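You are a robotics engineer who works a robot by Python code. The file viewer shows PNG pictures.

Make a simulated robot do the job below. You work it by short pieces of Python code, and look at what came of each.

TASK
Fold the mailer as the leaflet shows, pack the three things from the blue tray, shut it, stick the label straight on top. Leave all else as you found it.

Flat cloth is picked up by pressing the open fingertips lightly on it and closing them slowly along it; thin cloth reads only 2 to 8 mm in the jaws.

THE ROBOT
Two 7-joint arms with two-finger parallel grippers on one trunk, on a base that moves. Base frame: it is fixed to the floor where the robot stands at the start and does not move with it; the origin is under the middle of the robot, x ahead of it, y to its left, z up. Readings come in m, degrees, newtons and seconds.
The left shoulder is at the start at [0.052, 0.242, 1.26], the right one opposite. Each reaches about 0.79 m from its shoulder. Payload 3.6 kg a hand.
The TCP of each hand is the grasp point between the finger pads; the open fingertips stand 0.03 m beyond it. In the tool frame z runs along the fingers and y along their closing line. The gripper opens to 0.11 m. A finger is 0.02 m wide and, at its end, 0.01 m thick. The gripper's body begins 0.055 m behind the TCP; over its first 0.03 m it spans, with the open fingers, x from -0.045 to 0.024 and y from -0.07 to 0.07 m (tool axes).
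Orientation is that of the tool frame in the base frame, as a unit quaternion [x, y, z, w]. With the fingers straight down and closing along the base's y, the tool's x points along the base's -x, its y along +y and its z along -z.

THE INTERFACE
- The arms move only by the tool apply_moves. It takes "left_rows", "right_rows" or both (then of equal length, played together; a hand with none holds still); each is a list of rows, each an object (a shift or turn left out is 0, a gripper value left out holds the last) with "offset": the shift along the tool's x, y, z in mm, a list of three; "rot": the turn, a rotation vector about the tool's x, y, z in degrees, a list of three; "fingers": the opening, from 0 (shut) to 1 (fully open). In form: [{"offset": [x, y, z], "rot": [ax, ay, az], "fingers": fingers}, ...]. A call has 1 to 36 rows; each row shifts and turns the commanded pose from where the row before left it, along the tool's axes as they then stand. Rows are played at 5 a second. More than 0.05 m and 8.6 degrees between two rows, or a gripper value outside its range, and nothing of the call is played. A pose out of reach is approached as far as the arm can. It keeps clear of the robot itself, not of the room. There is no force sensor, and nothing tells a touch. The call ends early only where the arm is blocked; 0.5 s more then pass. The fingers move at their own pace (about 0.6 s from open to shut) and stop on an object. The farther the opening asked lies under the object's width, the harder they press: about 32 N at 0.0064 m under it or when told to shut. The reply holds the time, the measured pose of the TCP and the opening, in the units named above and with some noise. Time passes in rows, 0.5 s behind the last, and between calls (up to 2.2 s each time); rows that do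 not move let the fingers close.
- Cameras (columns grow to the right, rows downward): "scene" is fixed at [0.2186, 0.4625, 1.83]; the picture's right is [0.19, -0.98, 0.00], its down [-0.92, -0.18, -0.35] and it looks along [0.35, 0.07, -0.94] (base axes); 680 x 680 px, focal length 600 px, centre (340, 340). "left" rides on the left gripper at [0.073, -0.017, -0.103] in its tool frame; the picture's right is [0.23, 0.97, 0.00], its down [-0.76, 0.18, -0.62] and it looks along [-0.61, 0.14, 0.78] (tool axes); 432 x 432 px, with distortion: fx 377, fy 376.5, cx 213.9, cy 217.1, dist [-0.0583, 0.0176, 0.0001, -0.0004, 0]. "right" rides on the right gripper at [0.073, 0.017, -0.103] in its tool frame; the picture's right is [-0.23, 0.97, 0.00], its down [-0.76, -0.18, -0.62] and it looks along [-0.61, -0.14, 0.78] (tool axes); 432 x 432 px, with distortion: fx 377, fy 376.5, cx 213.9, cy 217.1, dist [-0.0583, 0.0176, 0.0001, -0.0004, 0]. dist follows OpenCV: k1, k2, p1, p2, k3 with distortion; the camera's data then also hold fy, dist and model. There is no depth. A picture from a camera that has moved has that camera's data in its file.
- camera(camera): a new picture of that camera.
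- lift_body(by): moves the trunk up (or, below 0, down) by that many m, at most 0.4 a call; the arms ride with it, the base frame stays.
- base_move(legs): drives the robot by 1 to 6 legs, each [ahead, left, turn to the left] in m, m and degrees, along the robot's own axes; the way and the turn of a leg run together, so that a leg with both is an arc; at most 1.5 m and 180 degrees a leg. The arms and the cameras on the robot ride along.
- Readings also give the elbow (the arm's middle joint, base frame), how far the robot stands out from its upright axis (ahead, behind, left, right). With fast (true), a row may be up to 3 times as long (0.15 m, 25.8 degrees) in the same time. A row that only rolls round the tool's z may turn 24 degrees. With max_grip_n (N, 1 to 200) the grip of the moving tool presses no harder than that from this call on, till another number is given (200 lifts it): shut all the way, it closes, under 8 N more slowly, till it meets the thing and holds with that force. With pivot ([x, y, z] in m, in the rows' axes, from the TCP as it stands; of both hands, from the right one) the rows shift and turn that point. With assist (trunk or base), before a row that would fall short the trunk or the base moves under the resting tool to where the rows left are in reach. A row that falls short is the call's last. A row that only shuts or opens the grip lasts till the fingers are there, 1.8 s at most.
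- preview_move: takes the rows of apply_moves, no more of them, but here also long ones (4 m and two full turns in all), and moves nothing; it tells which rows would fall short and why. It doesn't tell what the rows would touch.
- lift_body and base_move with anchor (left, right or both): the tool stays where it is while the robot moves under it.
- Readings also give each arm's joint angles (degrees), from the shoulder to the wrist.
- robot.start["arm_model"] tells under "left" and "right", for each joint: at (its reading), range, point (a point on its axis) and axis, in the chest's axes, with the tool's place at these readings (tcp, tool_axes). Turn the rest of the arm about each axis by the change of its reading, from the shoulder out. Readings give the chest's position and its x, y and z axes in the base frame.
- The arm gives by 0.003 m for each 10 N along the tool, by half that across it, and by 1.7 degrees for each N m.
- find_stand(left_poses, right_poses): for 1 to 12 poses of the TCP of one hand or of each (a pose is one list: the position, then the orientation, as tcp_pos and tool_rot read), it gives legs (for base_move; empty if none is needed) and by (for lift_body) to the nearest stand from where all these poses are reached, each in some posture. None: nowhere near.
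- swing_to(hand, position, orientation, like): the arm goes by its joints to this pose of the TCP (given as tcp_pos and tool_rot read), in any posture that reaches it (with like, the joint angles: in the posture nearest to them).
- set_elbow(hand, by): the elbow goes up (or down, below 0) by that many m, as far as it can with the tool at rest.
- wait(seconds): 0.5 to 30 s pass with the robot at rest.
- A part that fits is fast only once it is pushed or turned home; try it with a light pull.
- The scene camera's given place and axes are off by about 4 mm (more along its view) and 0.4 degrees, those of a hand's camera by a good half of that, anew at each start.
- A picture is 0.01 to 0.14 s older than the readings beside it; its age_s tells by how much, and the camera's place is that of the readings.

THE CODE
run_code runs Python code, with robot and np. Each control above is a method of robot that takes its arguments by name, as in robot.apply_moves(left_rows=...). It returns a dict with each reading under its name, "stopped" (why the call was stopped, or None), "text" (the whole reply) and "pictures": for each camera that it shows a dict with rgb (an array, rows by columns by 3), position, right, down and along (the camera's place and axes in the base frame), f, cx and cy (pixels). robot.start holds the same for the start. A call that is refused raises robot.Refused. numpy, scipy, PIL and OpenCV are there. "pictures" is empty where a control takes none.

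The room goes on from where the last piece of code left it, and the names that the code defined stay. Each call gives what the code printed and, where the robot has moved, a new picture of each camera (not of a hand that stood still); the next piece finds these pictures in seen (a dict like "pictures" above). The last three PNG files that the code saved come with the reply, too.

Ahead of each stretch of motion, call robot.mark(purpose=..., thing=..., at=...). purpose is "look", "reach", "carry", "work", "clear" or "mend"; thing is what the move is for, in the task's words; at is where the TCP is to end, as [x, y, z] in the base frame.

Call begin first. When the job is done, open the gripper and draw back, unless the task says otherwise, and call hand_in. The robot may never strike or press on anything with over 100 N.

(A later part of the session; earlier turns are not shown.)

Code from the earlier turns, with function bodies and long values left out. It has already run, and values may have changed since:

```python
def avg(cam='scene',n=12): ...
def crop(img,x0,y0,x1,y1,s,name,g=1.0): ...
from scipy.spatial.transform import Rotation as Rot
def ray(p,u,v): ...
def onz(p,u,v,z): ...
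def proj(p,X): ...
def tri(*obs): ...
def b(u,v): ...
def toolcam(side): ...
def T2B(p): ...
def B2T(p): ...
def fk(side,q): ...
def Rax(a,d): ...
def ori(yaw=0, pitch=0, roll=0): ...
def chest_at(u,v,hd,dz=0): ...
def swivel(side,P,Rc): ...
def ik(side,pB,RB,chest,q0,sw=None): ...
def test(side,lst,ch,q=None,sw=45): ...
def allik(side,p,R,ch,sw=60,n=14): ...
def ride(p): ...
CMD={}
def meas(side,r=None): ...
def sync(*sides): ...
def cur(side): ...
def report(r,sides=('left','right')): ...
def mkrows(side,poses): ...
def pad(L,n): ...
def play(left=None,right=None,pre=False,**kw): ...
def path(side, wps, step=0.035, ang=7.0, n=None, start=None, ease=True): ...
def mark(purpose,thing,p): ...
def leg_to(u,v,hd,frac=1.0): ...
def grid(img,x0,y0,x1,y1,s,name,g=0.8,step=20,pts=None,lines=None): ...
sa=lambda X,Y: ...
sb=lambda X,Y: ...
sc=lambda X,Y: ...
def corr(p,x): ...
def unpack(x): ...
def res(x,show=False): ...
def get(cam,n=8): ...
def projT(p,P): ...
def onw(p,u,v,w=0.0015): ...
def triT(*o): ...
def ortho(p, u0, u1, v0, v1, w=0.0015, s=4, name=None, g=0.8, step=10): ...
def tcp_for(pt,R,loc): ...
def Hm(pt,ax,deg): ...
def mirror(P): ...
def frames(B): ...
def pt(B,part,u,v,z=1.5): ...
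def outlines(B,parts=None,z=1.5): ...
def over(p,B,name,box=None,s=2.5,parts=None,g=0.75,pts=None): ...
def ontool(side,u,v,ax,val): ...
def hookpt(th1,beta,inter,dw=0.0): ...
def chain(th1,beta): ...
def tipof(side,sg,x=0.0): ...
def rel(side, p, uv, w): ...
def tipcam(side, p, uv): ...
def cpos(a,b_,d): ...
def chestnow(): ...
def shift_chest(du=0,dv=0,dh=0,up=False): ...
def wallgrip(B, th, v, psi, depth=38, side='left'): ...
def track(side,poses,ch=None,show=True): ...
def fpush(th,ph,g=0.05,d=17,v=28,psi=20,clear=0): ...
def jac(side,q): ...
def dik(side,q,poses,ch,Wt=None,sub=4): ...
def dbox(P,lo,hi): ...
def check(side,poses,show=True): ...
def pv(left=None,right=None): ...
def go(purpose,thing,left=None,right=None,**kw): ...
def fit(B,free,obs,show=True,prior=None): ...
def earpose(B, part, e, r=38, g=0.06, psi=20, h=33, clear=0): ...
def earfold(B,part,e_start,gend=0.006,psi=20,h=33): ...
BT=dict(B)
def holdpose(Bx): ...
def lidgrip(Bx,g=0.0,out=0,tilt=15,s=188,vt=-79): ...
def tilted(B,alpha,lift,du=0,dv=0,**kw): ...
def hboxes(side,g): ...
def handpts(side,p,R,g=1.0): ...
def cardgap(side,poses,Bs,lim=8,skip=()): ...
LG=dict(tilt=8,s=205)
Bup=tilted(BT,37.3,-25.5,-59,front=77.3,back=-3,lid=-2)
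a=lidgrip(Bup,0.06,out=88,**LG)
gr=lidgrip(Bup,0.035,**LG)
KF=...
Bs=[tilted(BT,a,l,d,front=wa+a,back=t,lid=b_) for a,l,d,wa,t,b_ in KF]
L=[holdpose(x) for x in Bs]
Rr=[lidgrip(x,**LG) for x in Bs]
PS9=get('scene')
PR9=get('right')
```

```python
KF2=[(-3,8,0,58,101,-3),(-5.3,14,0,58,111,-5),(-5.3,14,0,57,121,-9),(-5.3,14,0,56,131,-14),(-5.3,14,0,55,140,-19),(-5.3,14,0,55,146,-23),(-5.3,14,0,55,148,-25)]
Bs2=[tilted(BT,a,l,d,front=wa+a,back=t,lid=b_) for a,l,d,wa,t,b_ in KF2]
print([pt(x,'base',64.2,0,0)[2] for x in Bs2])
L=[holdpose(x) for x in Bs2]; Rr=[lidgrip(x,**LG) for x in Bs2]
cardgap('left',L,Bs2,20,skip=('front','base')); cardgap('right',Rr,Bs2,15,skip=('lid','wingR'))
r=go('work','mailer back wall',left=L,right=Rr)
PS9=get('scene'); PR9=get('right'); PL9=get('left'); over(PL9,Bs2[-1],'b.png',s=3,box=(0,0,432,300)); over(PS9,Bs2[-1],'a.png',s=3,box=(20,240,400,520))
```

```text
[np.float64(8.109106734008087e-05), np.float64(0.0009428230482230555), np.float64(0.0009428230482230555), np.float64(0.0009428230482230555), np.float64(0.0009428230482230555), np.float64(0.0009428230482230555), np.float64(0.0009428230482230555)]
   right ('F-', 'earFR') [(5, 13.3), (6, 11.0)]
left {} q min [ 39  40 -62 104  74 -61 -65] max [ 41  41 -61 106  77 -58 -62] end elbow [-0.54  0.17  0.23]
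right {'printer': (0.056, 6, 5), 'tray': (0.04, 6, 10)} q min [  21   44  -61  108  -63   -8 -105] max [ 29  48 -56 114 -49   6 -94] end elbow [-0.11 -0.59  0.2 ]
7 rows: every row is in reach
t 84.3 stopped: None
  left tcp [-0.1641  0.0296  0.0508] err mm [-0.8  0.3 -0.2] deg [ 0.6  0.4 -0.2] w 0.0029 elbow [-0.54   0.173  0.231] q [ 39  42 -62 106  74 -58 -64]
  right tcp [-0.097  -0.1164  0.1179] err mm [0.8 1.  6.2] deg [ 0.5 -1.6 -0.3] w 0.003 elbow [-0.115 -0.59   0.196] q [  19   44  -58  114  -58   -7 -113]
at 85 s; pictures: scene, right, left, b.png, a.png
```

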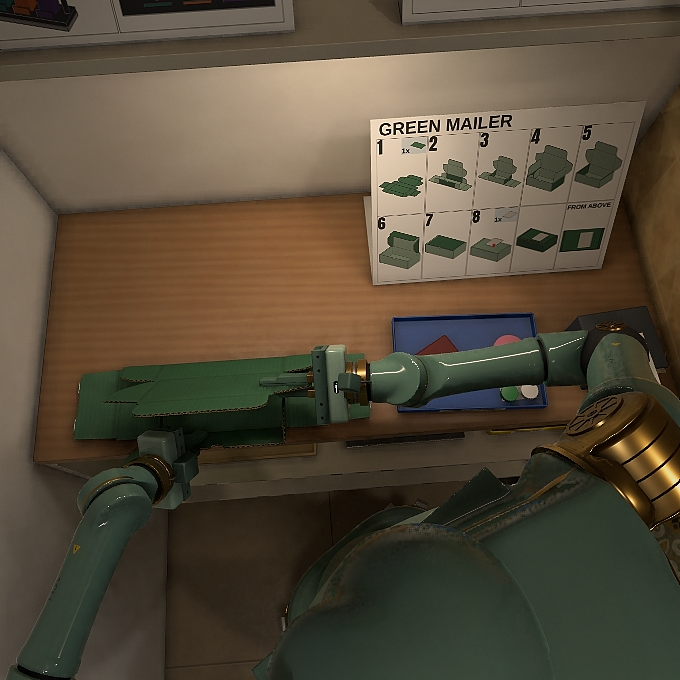

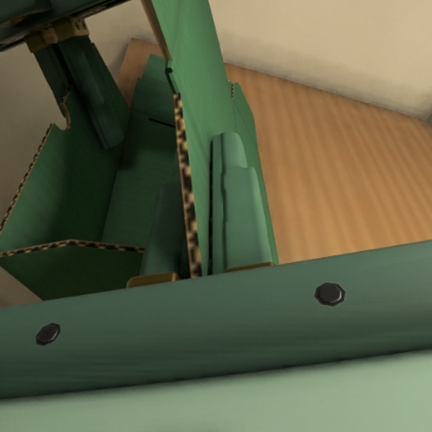

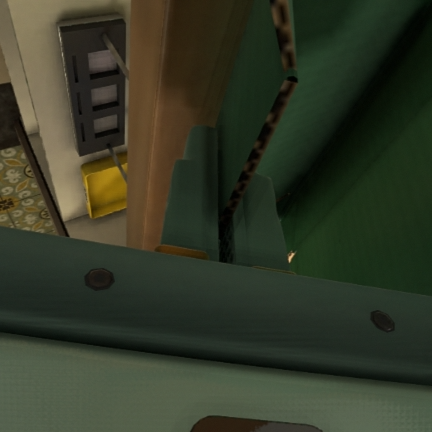

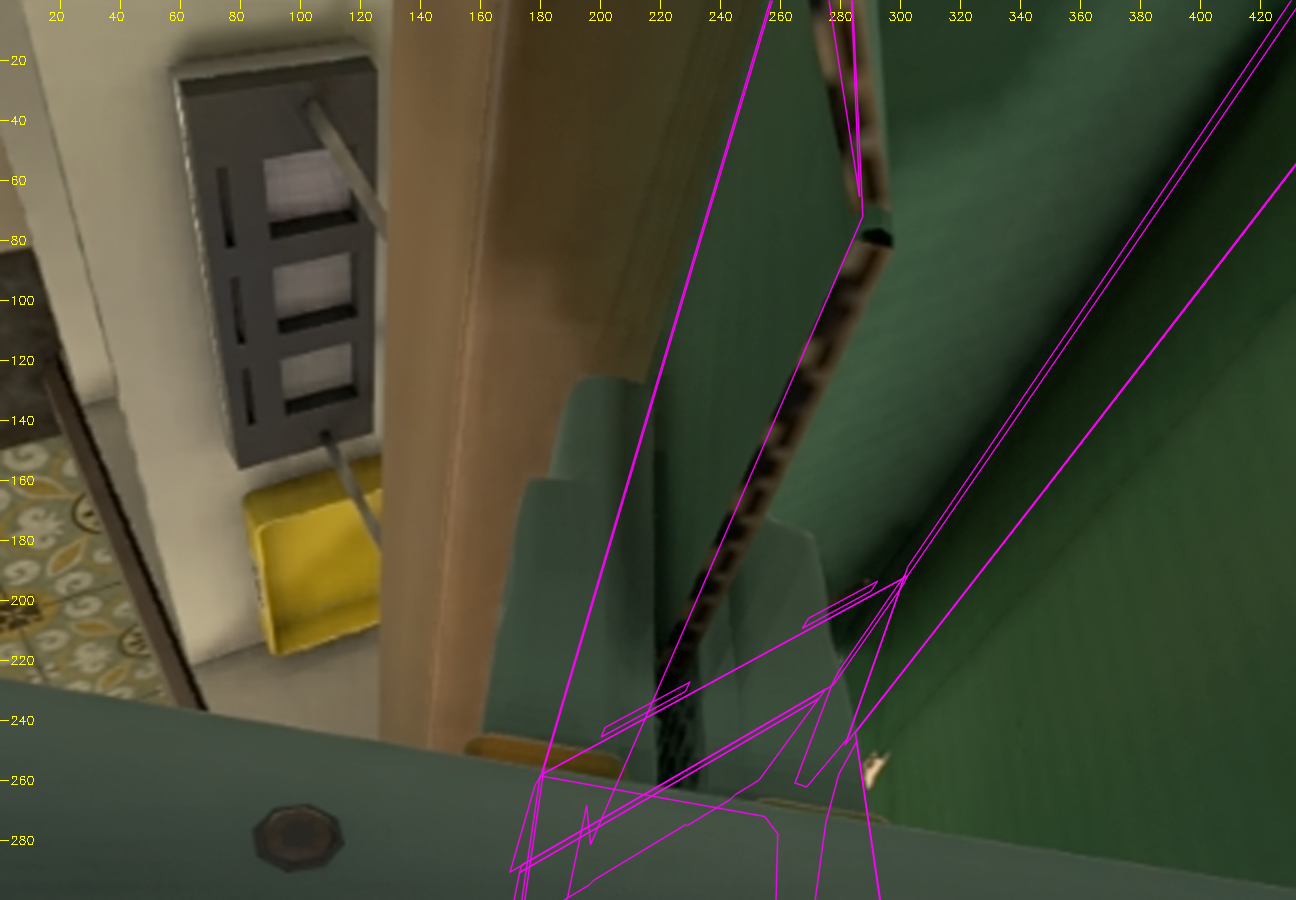

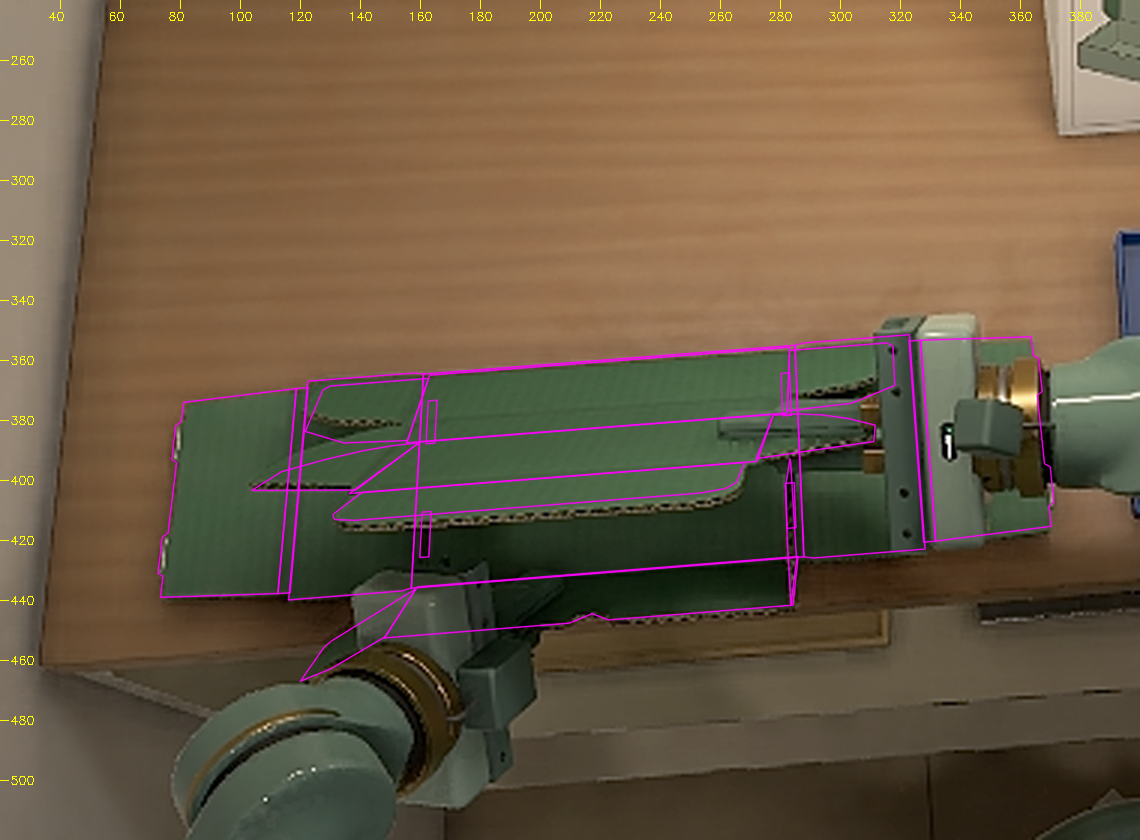

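```python
KF3=[(-5.3,14,0,55,139,-19),(-5.3,14,0,57,128,-15),(-5.3,14,0,61,116,-10),(-5,13,0,66,105,-7),(-4,10,0,72,95,-4),(-2.5,7,0,77,87,-4),(-1,3.5,0,81,78,-4),(0,1.5,0,83,70,-4),(0,1,0,83,66,-4)]
Bs3=[tilted(BT,a,l,d,front=wa+a,back=t,lid=b_) for a,l,d,wa,t,b_ in KF3]
L=[holdpose(x) for x in Bs3]; Rr=[(p+[0,0,0.0025],R,g) for p,R,g in [lidgrip(x,**LG) for x in Bs3]]
Rr+=[(Rr[-1][0],Rr[-1][1],0.5)]
cardgap('left',L,Bs3,20,skip=('front','base'))
r=go('work','mailer back wall',left=L,right=Rr)
PS9=get('scene'); PR9=get('right'); PL9=get('left'); over(PR9,Bs3[-1],'b.png',s=3,box=(0,0,432,300)); over(PS9,Bs3[-1],'a.png',s=3,box=(20,200,400,500))
```

```text
left {'Lwall': (0.059, 3, 5)} q min [ 39  29 -71  87  74 -88 -65] max [ 56  42 -61 106 100 -57 -49] end elbow [-0.44  0.17  0.26]
right {'tray': (0.053, 0, 10), 'leaf1': (0.05, 9, 10), 'leaf2': (0.027, 8, 10), 'leaf3': (0.039, 8, 10)} q min [  23   46  -60   87  -53   -7 -110] max [ 39  49 -57 114 -30  29 -87] end elbow [-0.05 -0.55  0.24]
10 rows: every row is in reach
t 87.1 stopped: None
  left tcp [-0.1425  0.0299  0.0476] err mm [0.1 0.5 1.7] deg [-0.2 -0.1 -0. ] w 0.0029 elbow [-0.443  0.166  0.258] q [ 56  29 -71  88 100 -88 -49]
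  right tcp [ 0.0572 -0.1156  0.1325] err mm [ 1.3  1.3 -0.6] deg [ 0.1  0.1 -0.1] w 0.0546 elbow [-0.053 -0.552  0.241] q [ 39  45 -58  87 -31  29 -86]
at 87 s; pictures: scene, right, left, b.png, a.png
```

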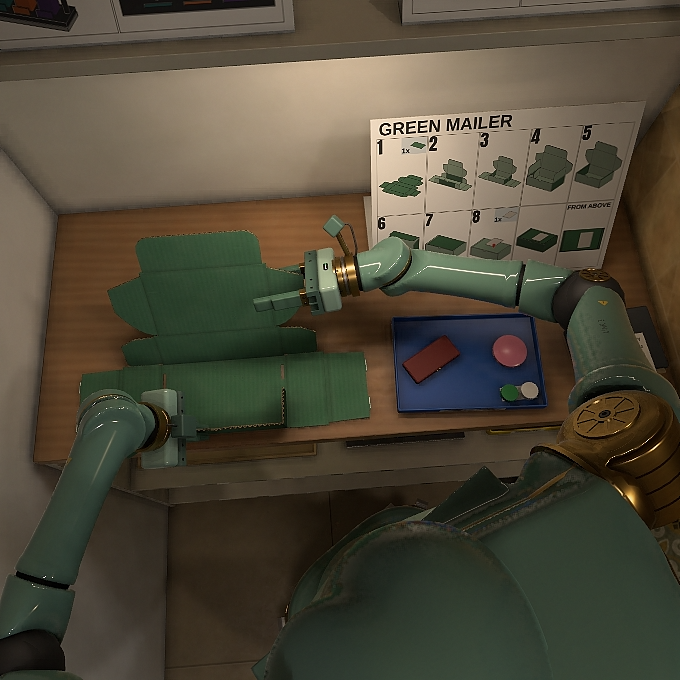

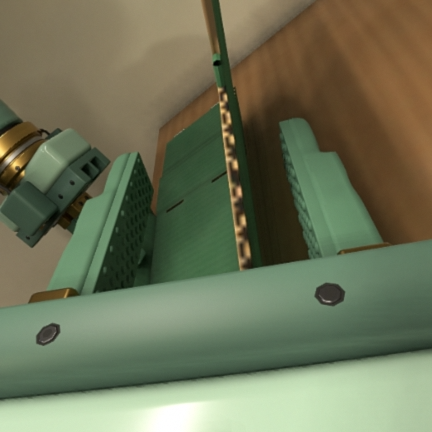

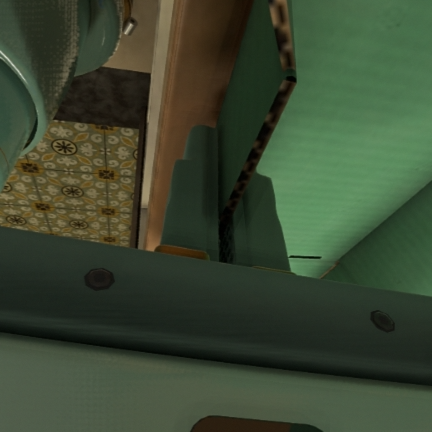

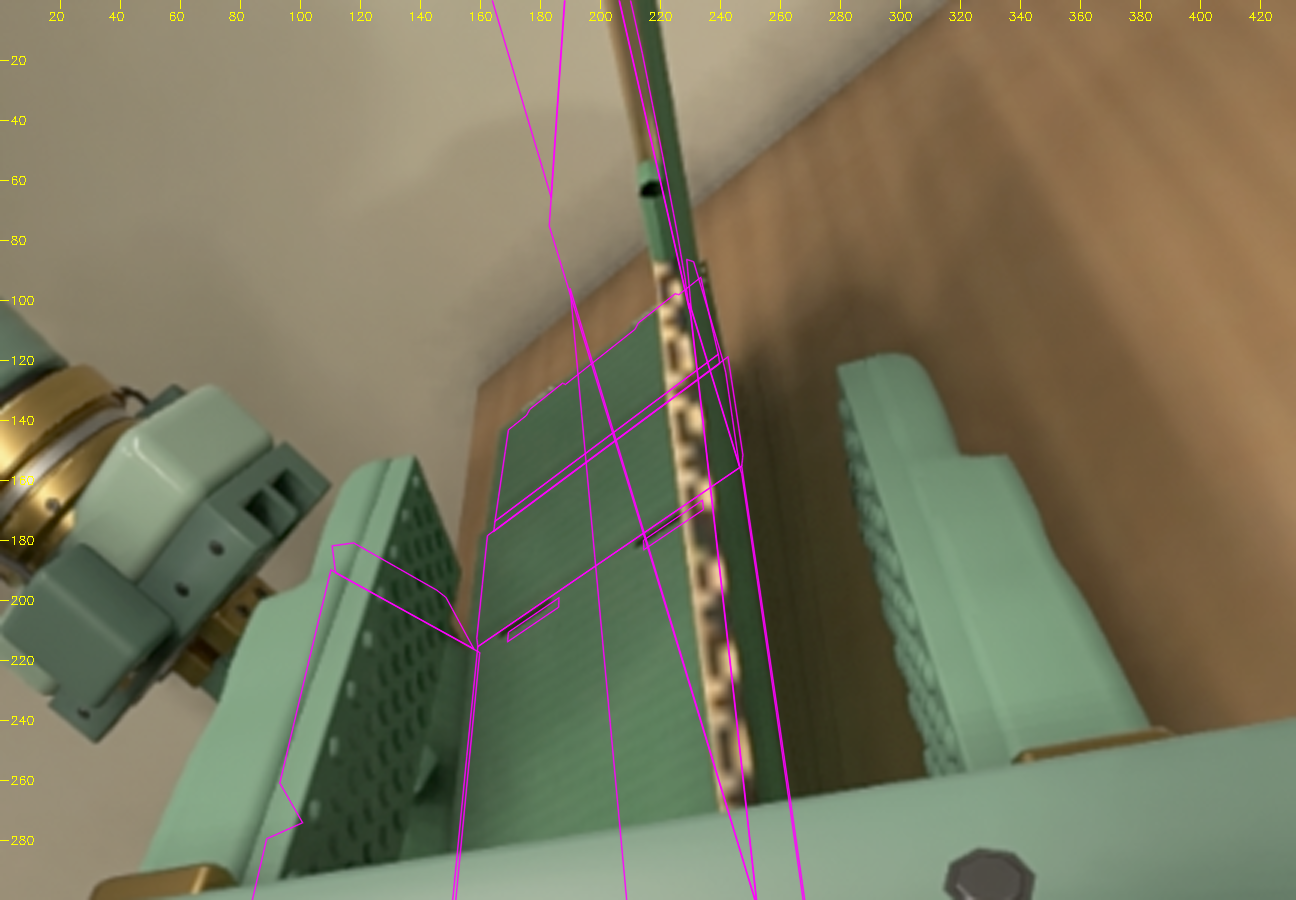

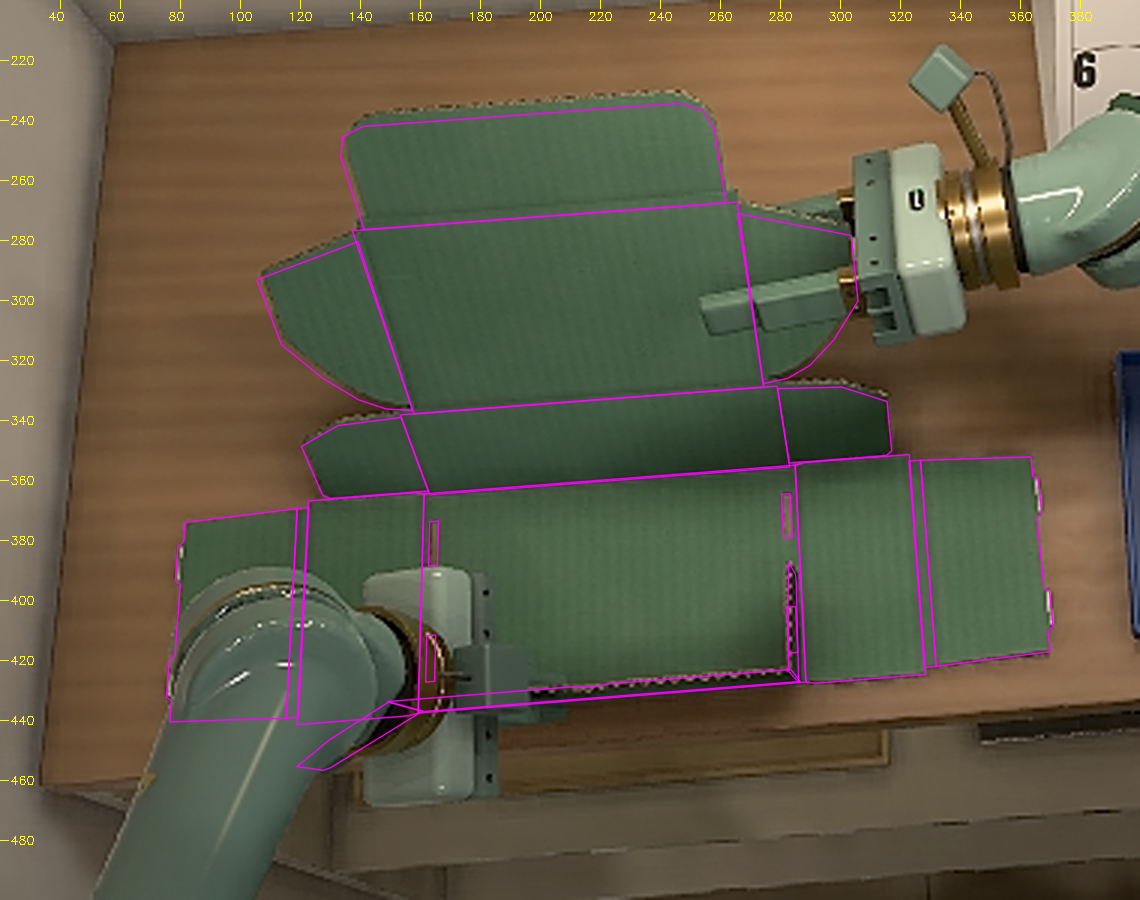

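```python
B=dict(BT,front=83,back=63,lid=-5)
def bear(B,sd,n,q,g,tb=75,tilt=25,h=31,centre=False):
    # front finger's back face n mm in front of the back wall, tip q mm outside the ear's hinge
    F=frames(dict(B,back=tb))['back']; t=np.radians(tilt); z=F[:3,:3]@[-np.sin(t),-sd*np.cos(t),0]; x=F[:3,:3]@[np.cos(t),-sd*np.sin(t),0]; R=np.c_[x,np.cross(z,x),z]
    nn=n if centre else n-9-g*500
    tip=(F@[64.2+h,sd*(104.5+q),0.75+nn,1])[:3]/1000; return (tip-0.03*z,R,g/0.11)
p,R=cur('right')
w1=(p-R[:,2]*0.094+[0.004,0,-0.003],R,0.3); w2=bear(B,-1,-22,70,0.02); w3=bear(B,-1,-22,38,0.03)
Ra=path('right',[w1,w2,w3],step=0.035)
Rb=[bear(B,-1,n,q,g) for n,q,g in ((-8,35,0.04),(10,35,0.05),(27,34,0.06),(40,27,0.065),(45,13,0.065),(45,-1,0.065),(43,-15,0.065),(40,-27,0.06))]+[bear(B,-1,n,-33,g,centre=True) for n,g in ((0,0.042),(1,0.022),(1,0.006),(1,0.006))]
cardgap('right',Ra,B,8); print('sweep'); cardgap('right',Rb,dict(B,back=75,earBR=175),10,skip=('earBR',)); cardgap('right',Rb[:8],dict(B,earBR=175),6,skip=('earBR',)); pv(right=Ra+Rb)
```

```text
right ('F-', 'earBR') [(8, 5.0)]
sweep
   right ('body', 'wingR') [(7, 8.7), (8, 4.3), (9, 4.3), (10, 4.3), (11, 4.3)]
   right ('cam', 'wingR') [(7, 1.7), (8, 0.0), (9, 0.0), (10, 0.0), (11, 0.0)]
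   right ('f+', 'back') [(9, 10.0), (10, 2.0), (11, 2.0)]
   right ('F+', 'back') [(9, 10.0), (10, 2.0), (11, 2.0)]
   right ('f-', 'back') [(10, 4.0), (11, 4.0)]
   right ('F-', 'back') [(10, 4.0), (11, 4.0)]
   right ('F+', 'wingR') [(10, 9.5), (11, 9.5)]
right {'tray': (0.006, 10, 21), 'table': (0.009, 8, 22), 'leaf1': (0.0, 7, 13), 'leaf2': (0.008, 8, 10), 'leaf3': (0.028, 3, 10)} q min [ 29  43 -77  82 -47  17 -96] max [ 46  59 -50  93 -27  37 -76] end elbow [-0.04 -0.53  0.25]
21 rows: every row is in reach
at 87 s; pictures: scene
```

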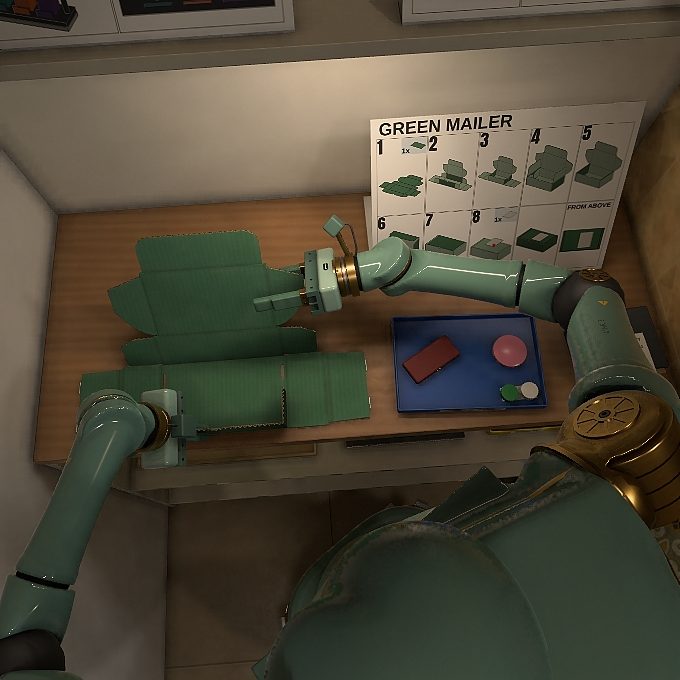

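```python
kwA=dict(tb=84,tilt=34,h=33)
w2=bear(B,-1,-26,69,0.016,**kwA); w3=bear(B,-1,-26,40,0.024,**kwA)
Ra=path('right',[w1,w2,w3],step=0.035)
Rb=[bear(B,-1,n,q,g,tb=tb,tilt=tl,h=hh) for n,q,g,tb,tl,hh in ((-12,36,0.036,83,33,33),(7,35,0.048,81,31,33),(25,34,0.06,79,28,33),(39,27,0.066,77,25,32),(45,13,0.066,76,23,32),(45,-1,0.066,75,22,32),(43,-14,0.066,75,21,32),(40,-25,0.06,75,20,32))]+[bear(B,-1,n,-29,g,centre=True,tilt=20,h=32) for n,g in ((0,0.042),(1,0.022),(1,0.006),(1,0.006))]
cardgap('right',Ra,B,8); print('sweep'); cardgap('right',Rb,dict(B,back=75,earBR=175),10,skip=('earBR',)); cardgap('right',Rb[:8],dict(B,earBR=175),6,skip=('earBR',)); pv(right=Ra+Rb)
```

```text
right ('f-', 'earBR') [(8, 7.9), (9, 6.5)]
   right ('F-', 'earBR') [(9, 3.8)]
sweep
   right ('cam', 'wingR') [(8, 8.3), (9, 8.3), (10, 8.3), (11, 8.3)]
   right ('f+', 'back') [(9, 10.0), (10, 2.0), (11, 2.0)]
   right ('F+', 'back') [(9, 10.0), (10, 2.0), (11, 2.0)]
   right ('f-', 'back') [(10, 4.0), (11, 4.0)]
   right ('F-', 'back') [(10, 4.0), (11, 4.0)]
right {'tray': (0.008, 17, 10), 'table': (0.014, 21, 22), 'leaf1': (0.013, 6, 14), 'leaf2': (0.023, 4, 13), 'leaf3': (0.028, 3, 10)} q min [ 29  42 -85  86 -59  18 -93] max [ 54  60 -49  94 -27  37 -68] end elbow [-0.06 -0.54  0.22]
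22 rows: every row is in reach
at 87 s; pictures: scene
```

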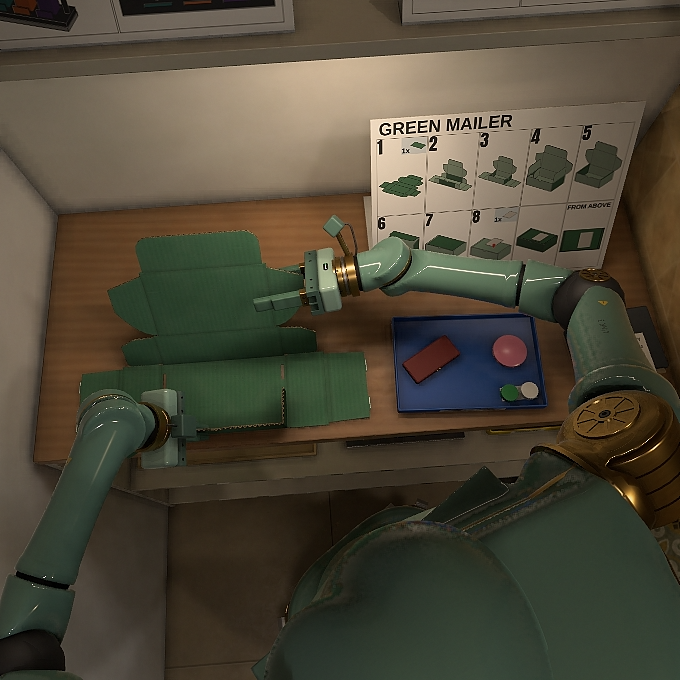

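```python
r=go('reach','mailer back ear',right=Ra)
PS9=get('scene'); PR9=get('right'); over(PR9,B,'b.png',s=3,box=(0,0,432,300)); over(PS9,B,'a.png',s=4,box=(180,220,460,450))
```

```text
right {'tray': (0.02, 7, 22), 'table': (0.036, 7, 22), 'leaf1': (0.013, 6, 14), 'leaf2': (0.023, 4, 13), 'leaf3': (0.028, 3, 10)} q min [ 29  48 -85  89 -59  18 -93] max [ 54  60 -49  94 -27  37 -68] end elbow [-0.02 -0.57  0.29]
10 rows: every row is in reach
t 89.7 stopped: None
  left tcp [-0.1426  0.0299  0.0475] err mm [-0.   0.5  1.6] deg [-0.2 -0.1 -0. ] w 0.0029 elbow [-0.443  0.166  0.258] q [ 56  29 -71  88 100 -88 -49]
  right tcp [ 0.0453 -0.1761  0.0445] err mm [1.2 1.5 0.3] deg [0.3 0.1 0.2] w 0.0238 elbow [-0.024 -0.572  0.288] q [ 52  54 -83  91 -62  20 -68]
at 90 s; pictures: scene, right, b.png, a.png
```

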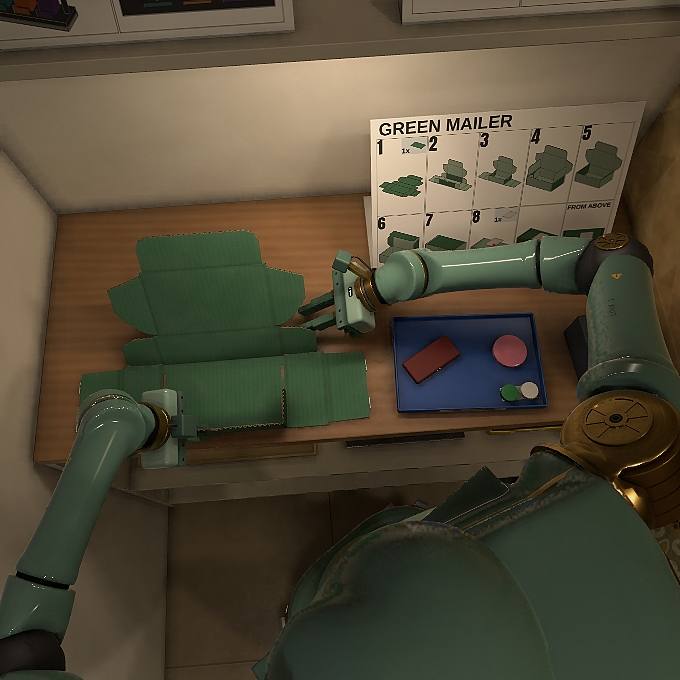

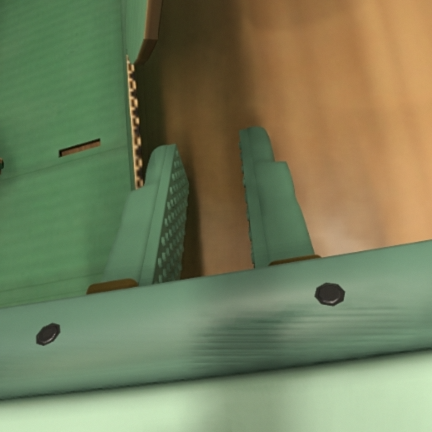

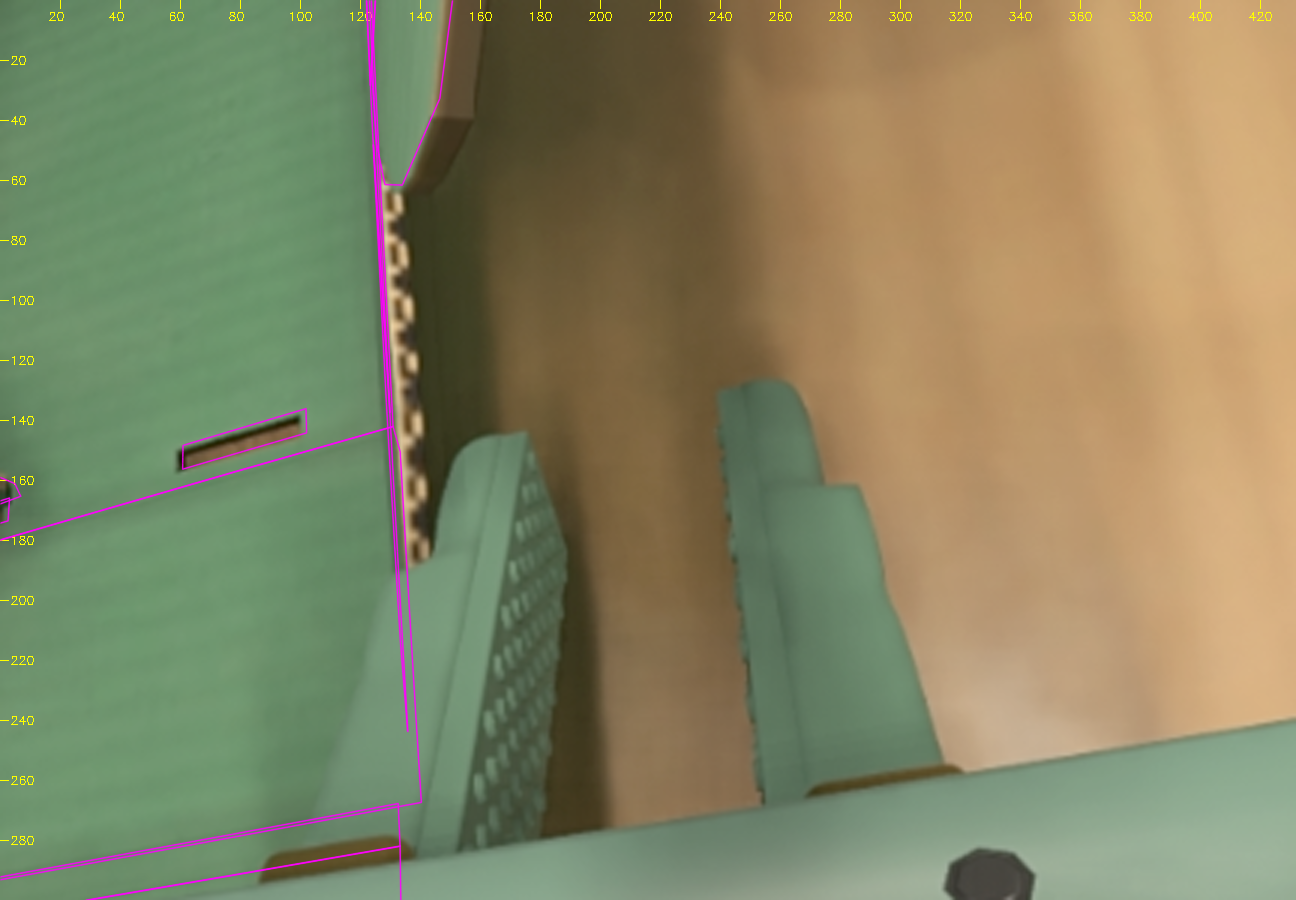

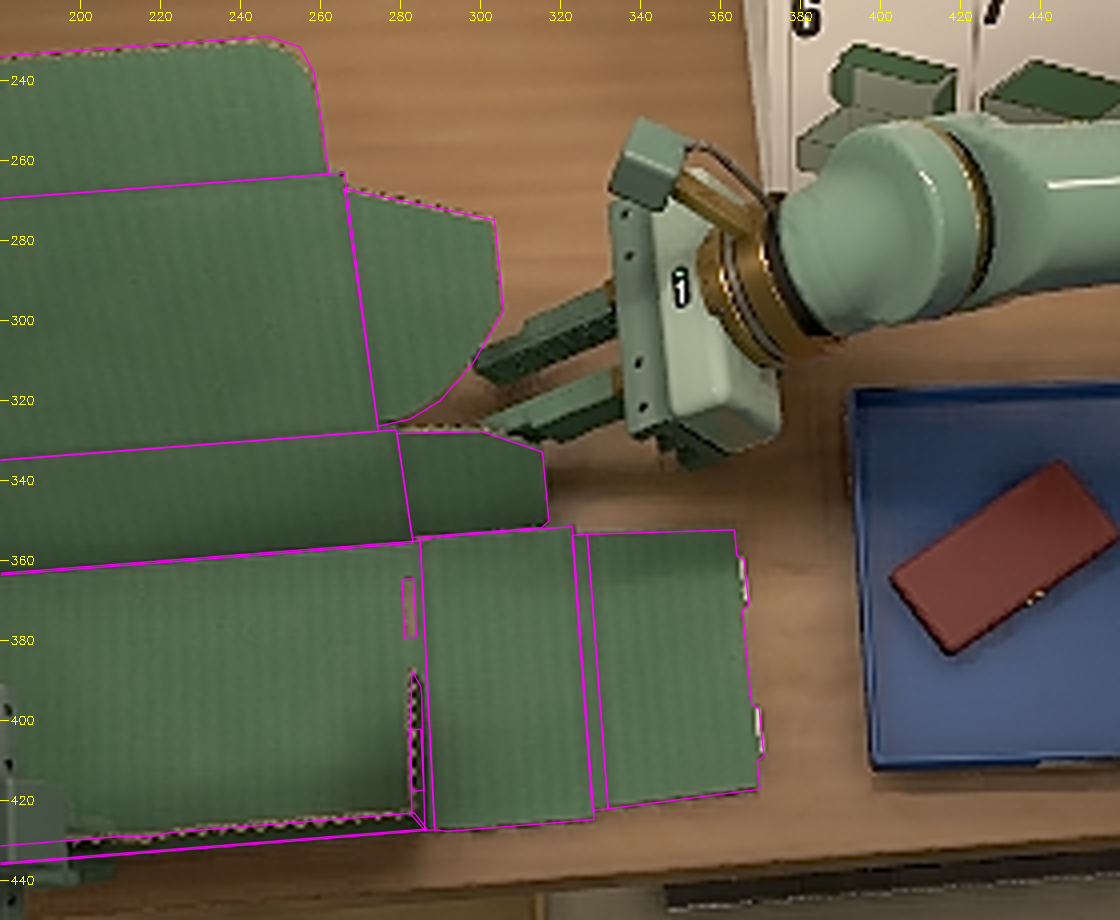

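```python
mark('work','mailer back ear',Rb[-1][0]); r=play(right=Rb)
PS9=get('scene'); PR9=get('right'); Bt=dict(B,back=75,earBR=172); over(PR9,Bt,'b.png',s=3,box=(0,0,432,300)); over(PS9,Bt,'a.png',s=4,box=(180,220,460,450))
```

```text
t 92.9 stopped: None
  left tcp [-0.1423  0.0301  0.0475] err mm [0.3 0.7 1.6] deg [-0.2 -0.1  0.1] w 0.0029 elbow [-0.443  0.166  0.258] q [ 56  29 -71  88 100 -88 -49]
  right tcp [ 0.0027 -0.111   0.0418] err mm [0.8 1.  1.2] deg [0.1 0.2 0.8] w 0.0067 elbow [-0.065 -0.539  0.217] q [ 36  41 -63  85 -50  23 -84]
at 93 s; pictures: scene, right, b.png, a.png
```

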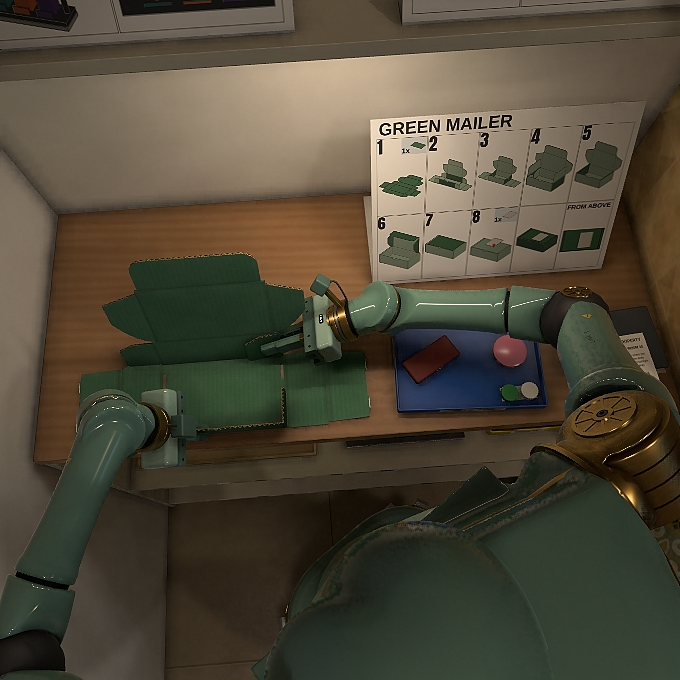

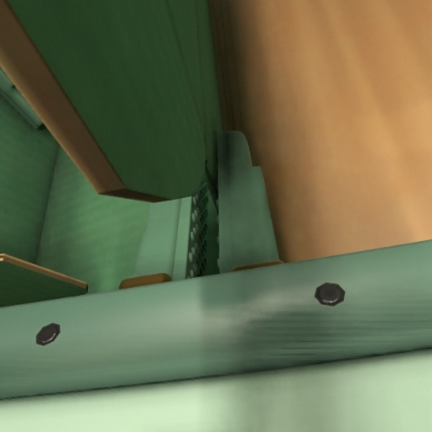

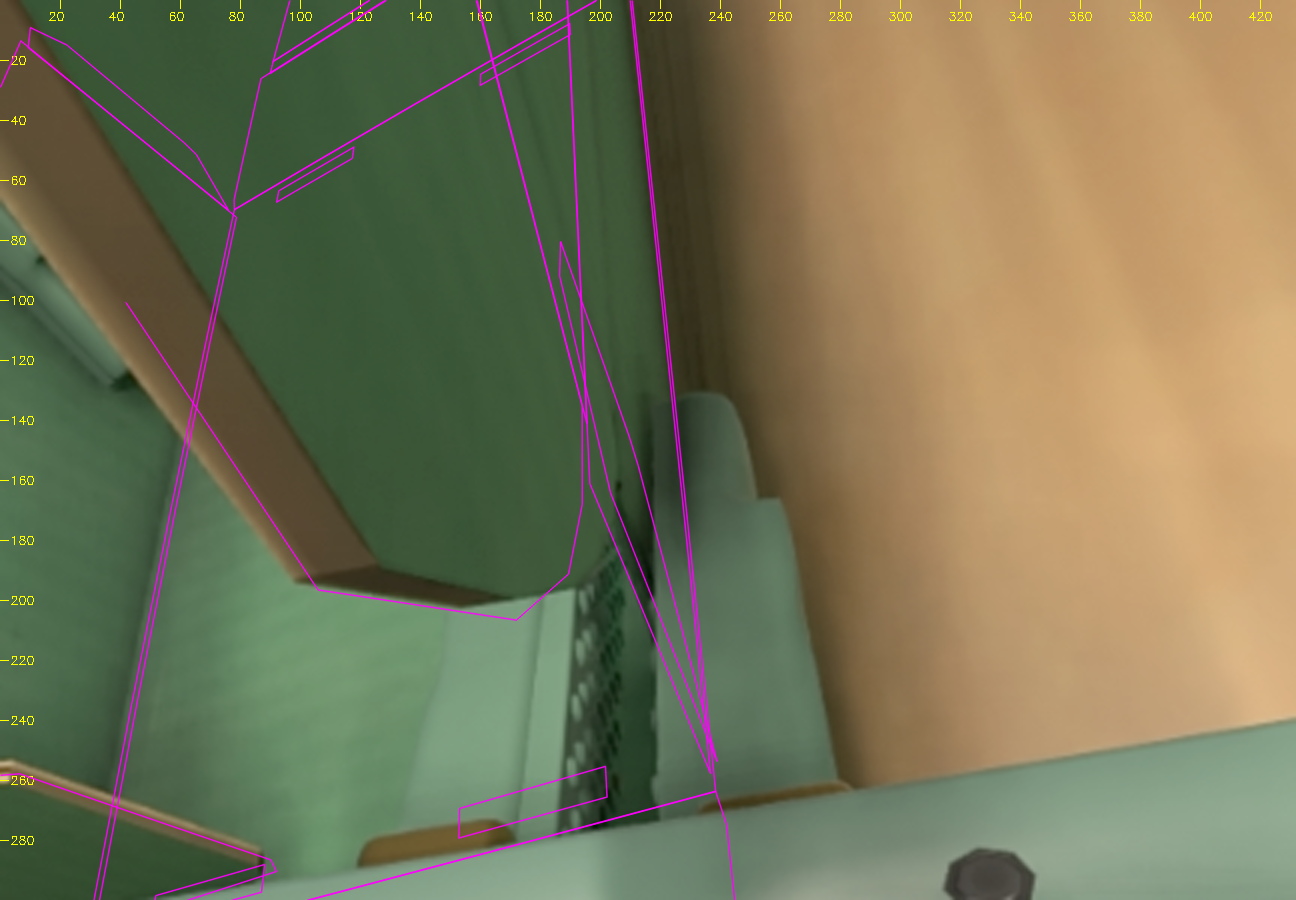

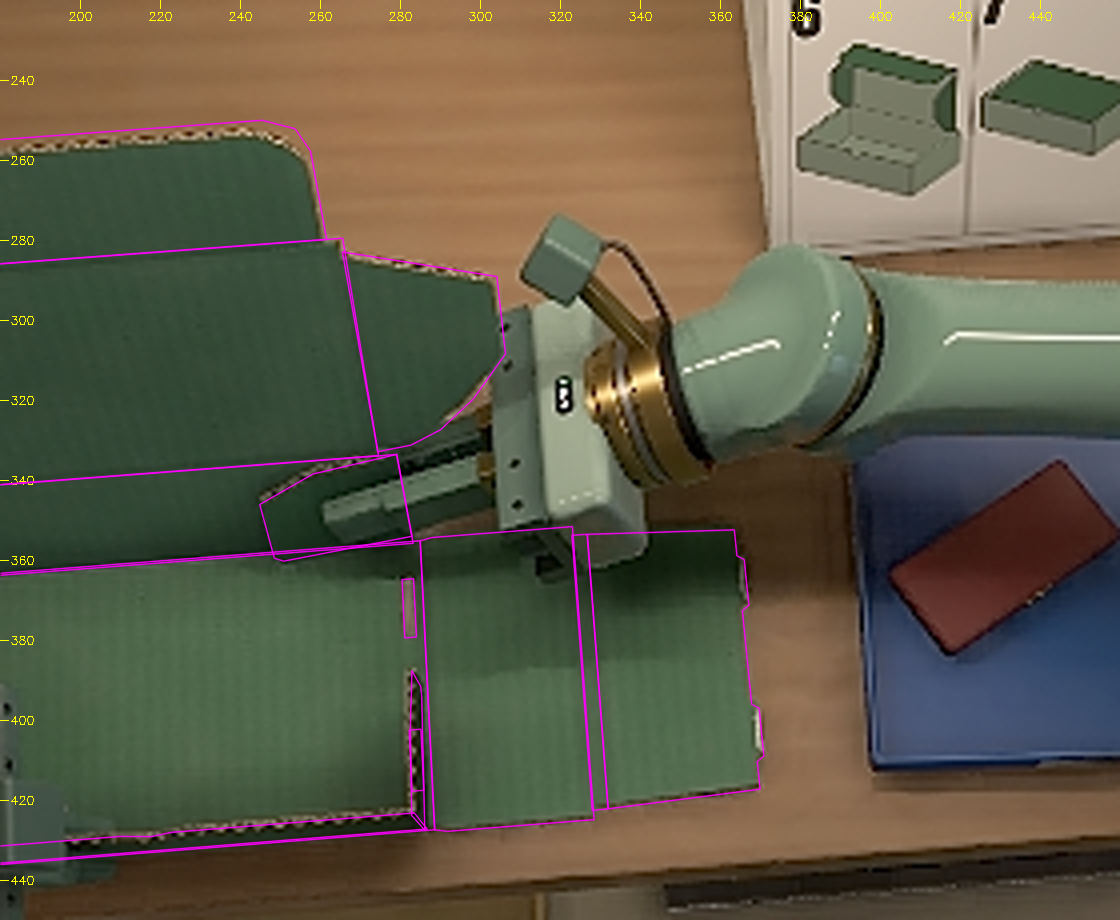

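```python
def topgrip(Bx,g=0.0,v=45,depth=77,side='left',pitch=0,psi=0):
    F=frames(Bx)['lid']; Rw=F[:3,:3]; sd=1 if side=='left' else -1; t=np.radians(psi)
    z=Rw@[-np.cos(t),-sd*np.sin(t),0]; y=-sd*Rw@[0,0,1.0]; R=Rax('y',-pitch)@np.c_[np.cross(y,z),y,z]
    tip=(F@[314-depth,v,0.75,1])[:3]/1000; return (tip-0.03*R[:,2],R,g/0.11)
Bv=dict(B,back=95,lid=-2,earBR=175)
Rr=[bear(B,-1,1,-29,0.006,tb=tb,centre=True,tilt=20,h=32) for tb in (78,84,90,94,95)]
p,R=cur('left')
t1=topgrip(Bv,0.06,depth=-12,pitch=22); t2=topgrip(Bv,0.05,depth=25,pitch=8); t3=topgrip(Bv,0.035)
L=[(p,R,0.25)]+path('left',[(p-0.06*R[:,2],R,0.3),([-0.125,0.04,0.2],ori(-90,8,15),0.4),t1,t2,t3],start=(p,R,0.25),step=0.04)
print(len(L),t3[0]); cardgap('left',L,[dict(B,back=t,earBR=175) for t in (78,84,90,94)]+[Bv],10); pv(L,Rr)
Bq=dict(Bv,back=88,lid=2); print(check('left',L+[topgrip(Bq)])); pv(left=L+[topgrip(Bq)])
```

```text
13 [-0.0216  0.0366  0.2019]
   left ('f+', 'tuck') [(7, 9.7)]
   left ('body', 'tuck') [(12, 8.0)]
   left ('box', 'tuck') [(12, 8.0)]
left {'Lwall': (0.034, 4, 5)} q min [  56    7  -77   65  100 -113  -49] max [ 87  35 -70 106 111 -88 -22] end elbow [-0.31  0.11  0.37]
right {'tray': (0.01, 0, 10), 'table': (0.015, 0, 22), 'leaf1': (0.047, 0, 10)} q min [ 34  42 -68  87 -57   5 -87] max [ 35  43 -64  93 -51  19 -84] end elbow [-0.07 -0.55  0.22]
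13 rows: every row is in reach
left {'Lwall': (0.034, 4, 5)} q min [  56    1  -77   53  100 -115  -49] max [ 87  35 -70 106 112 -88 -22] end elbow [-0.29  0.09  0.38]
0.034
left {'Lwall': (0.034, 4, 5)} q min [  56    1  -77   53  100 -115  -49] max [ 87  35 -70 106 112 -88 -22] end elbow [-0.29  0.09  0.38]
14 rows: every row is in reach
at 93 s; pictures: scene
```

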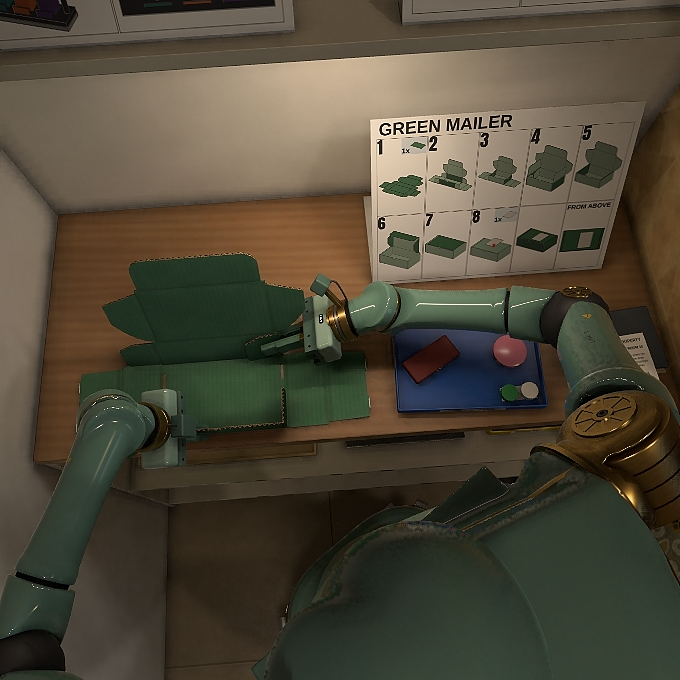

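```python
r=go('reach','mailer lid',left=L[:7],right=Rr,at=L)
PS9=get('scene'); PL9=get('left'); over(PL9,Bv,'b.png',s=3,box=(0,0,432,300)); over(PS9,Bv,'a.png',s=3,box=(20,240,400,520))
```

```text
left {'Lwall': (0.034, 4, 5)} q min [  56   29  -72   88  100 -103  -49] max [ 80  35 -70 106 106 -88 -22] end elbow [-0.4   0.19  0.36]
right {'tray': (0.01, 0, 10), 'table': (0.015, 0, 22), 'leaf1': (0.047, 0, 10)} q min [ 34  42 -68  87 -57   5 -87] max [ 35  43 -64  93 -51  19 -84] end elbow [-0.07 -0.55  0.22]
7 rows: every row is in reach
t 94.9 stopped: None
  left tcp [-0.0921  0.0372  0.2445] err mm [ 0.1 -0.9  1.1] deg [-0.   0.2  0.2] w 0.0497 elbow [-0.4    0.196  0.365] q [  80   28  -72  102  104 -103  -22]
  right tcp [-0.0119 -0.1113  0.0416] err mm [0.8 0.8 0. ] deg [-0.1  0.3  0.1] w 0.0066 elbow [-0.065 -0.55   0.223] q [ 35  43 -68  93 -57   5 -86]
at 95 s; pictures: scene, right, left, b.png, a.png
```

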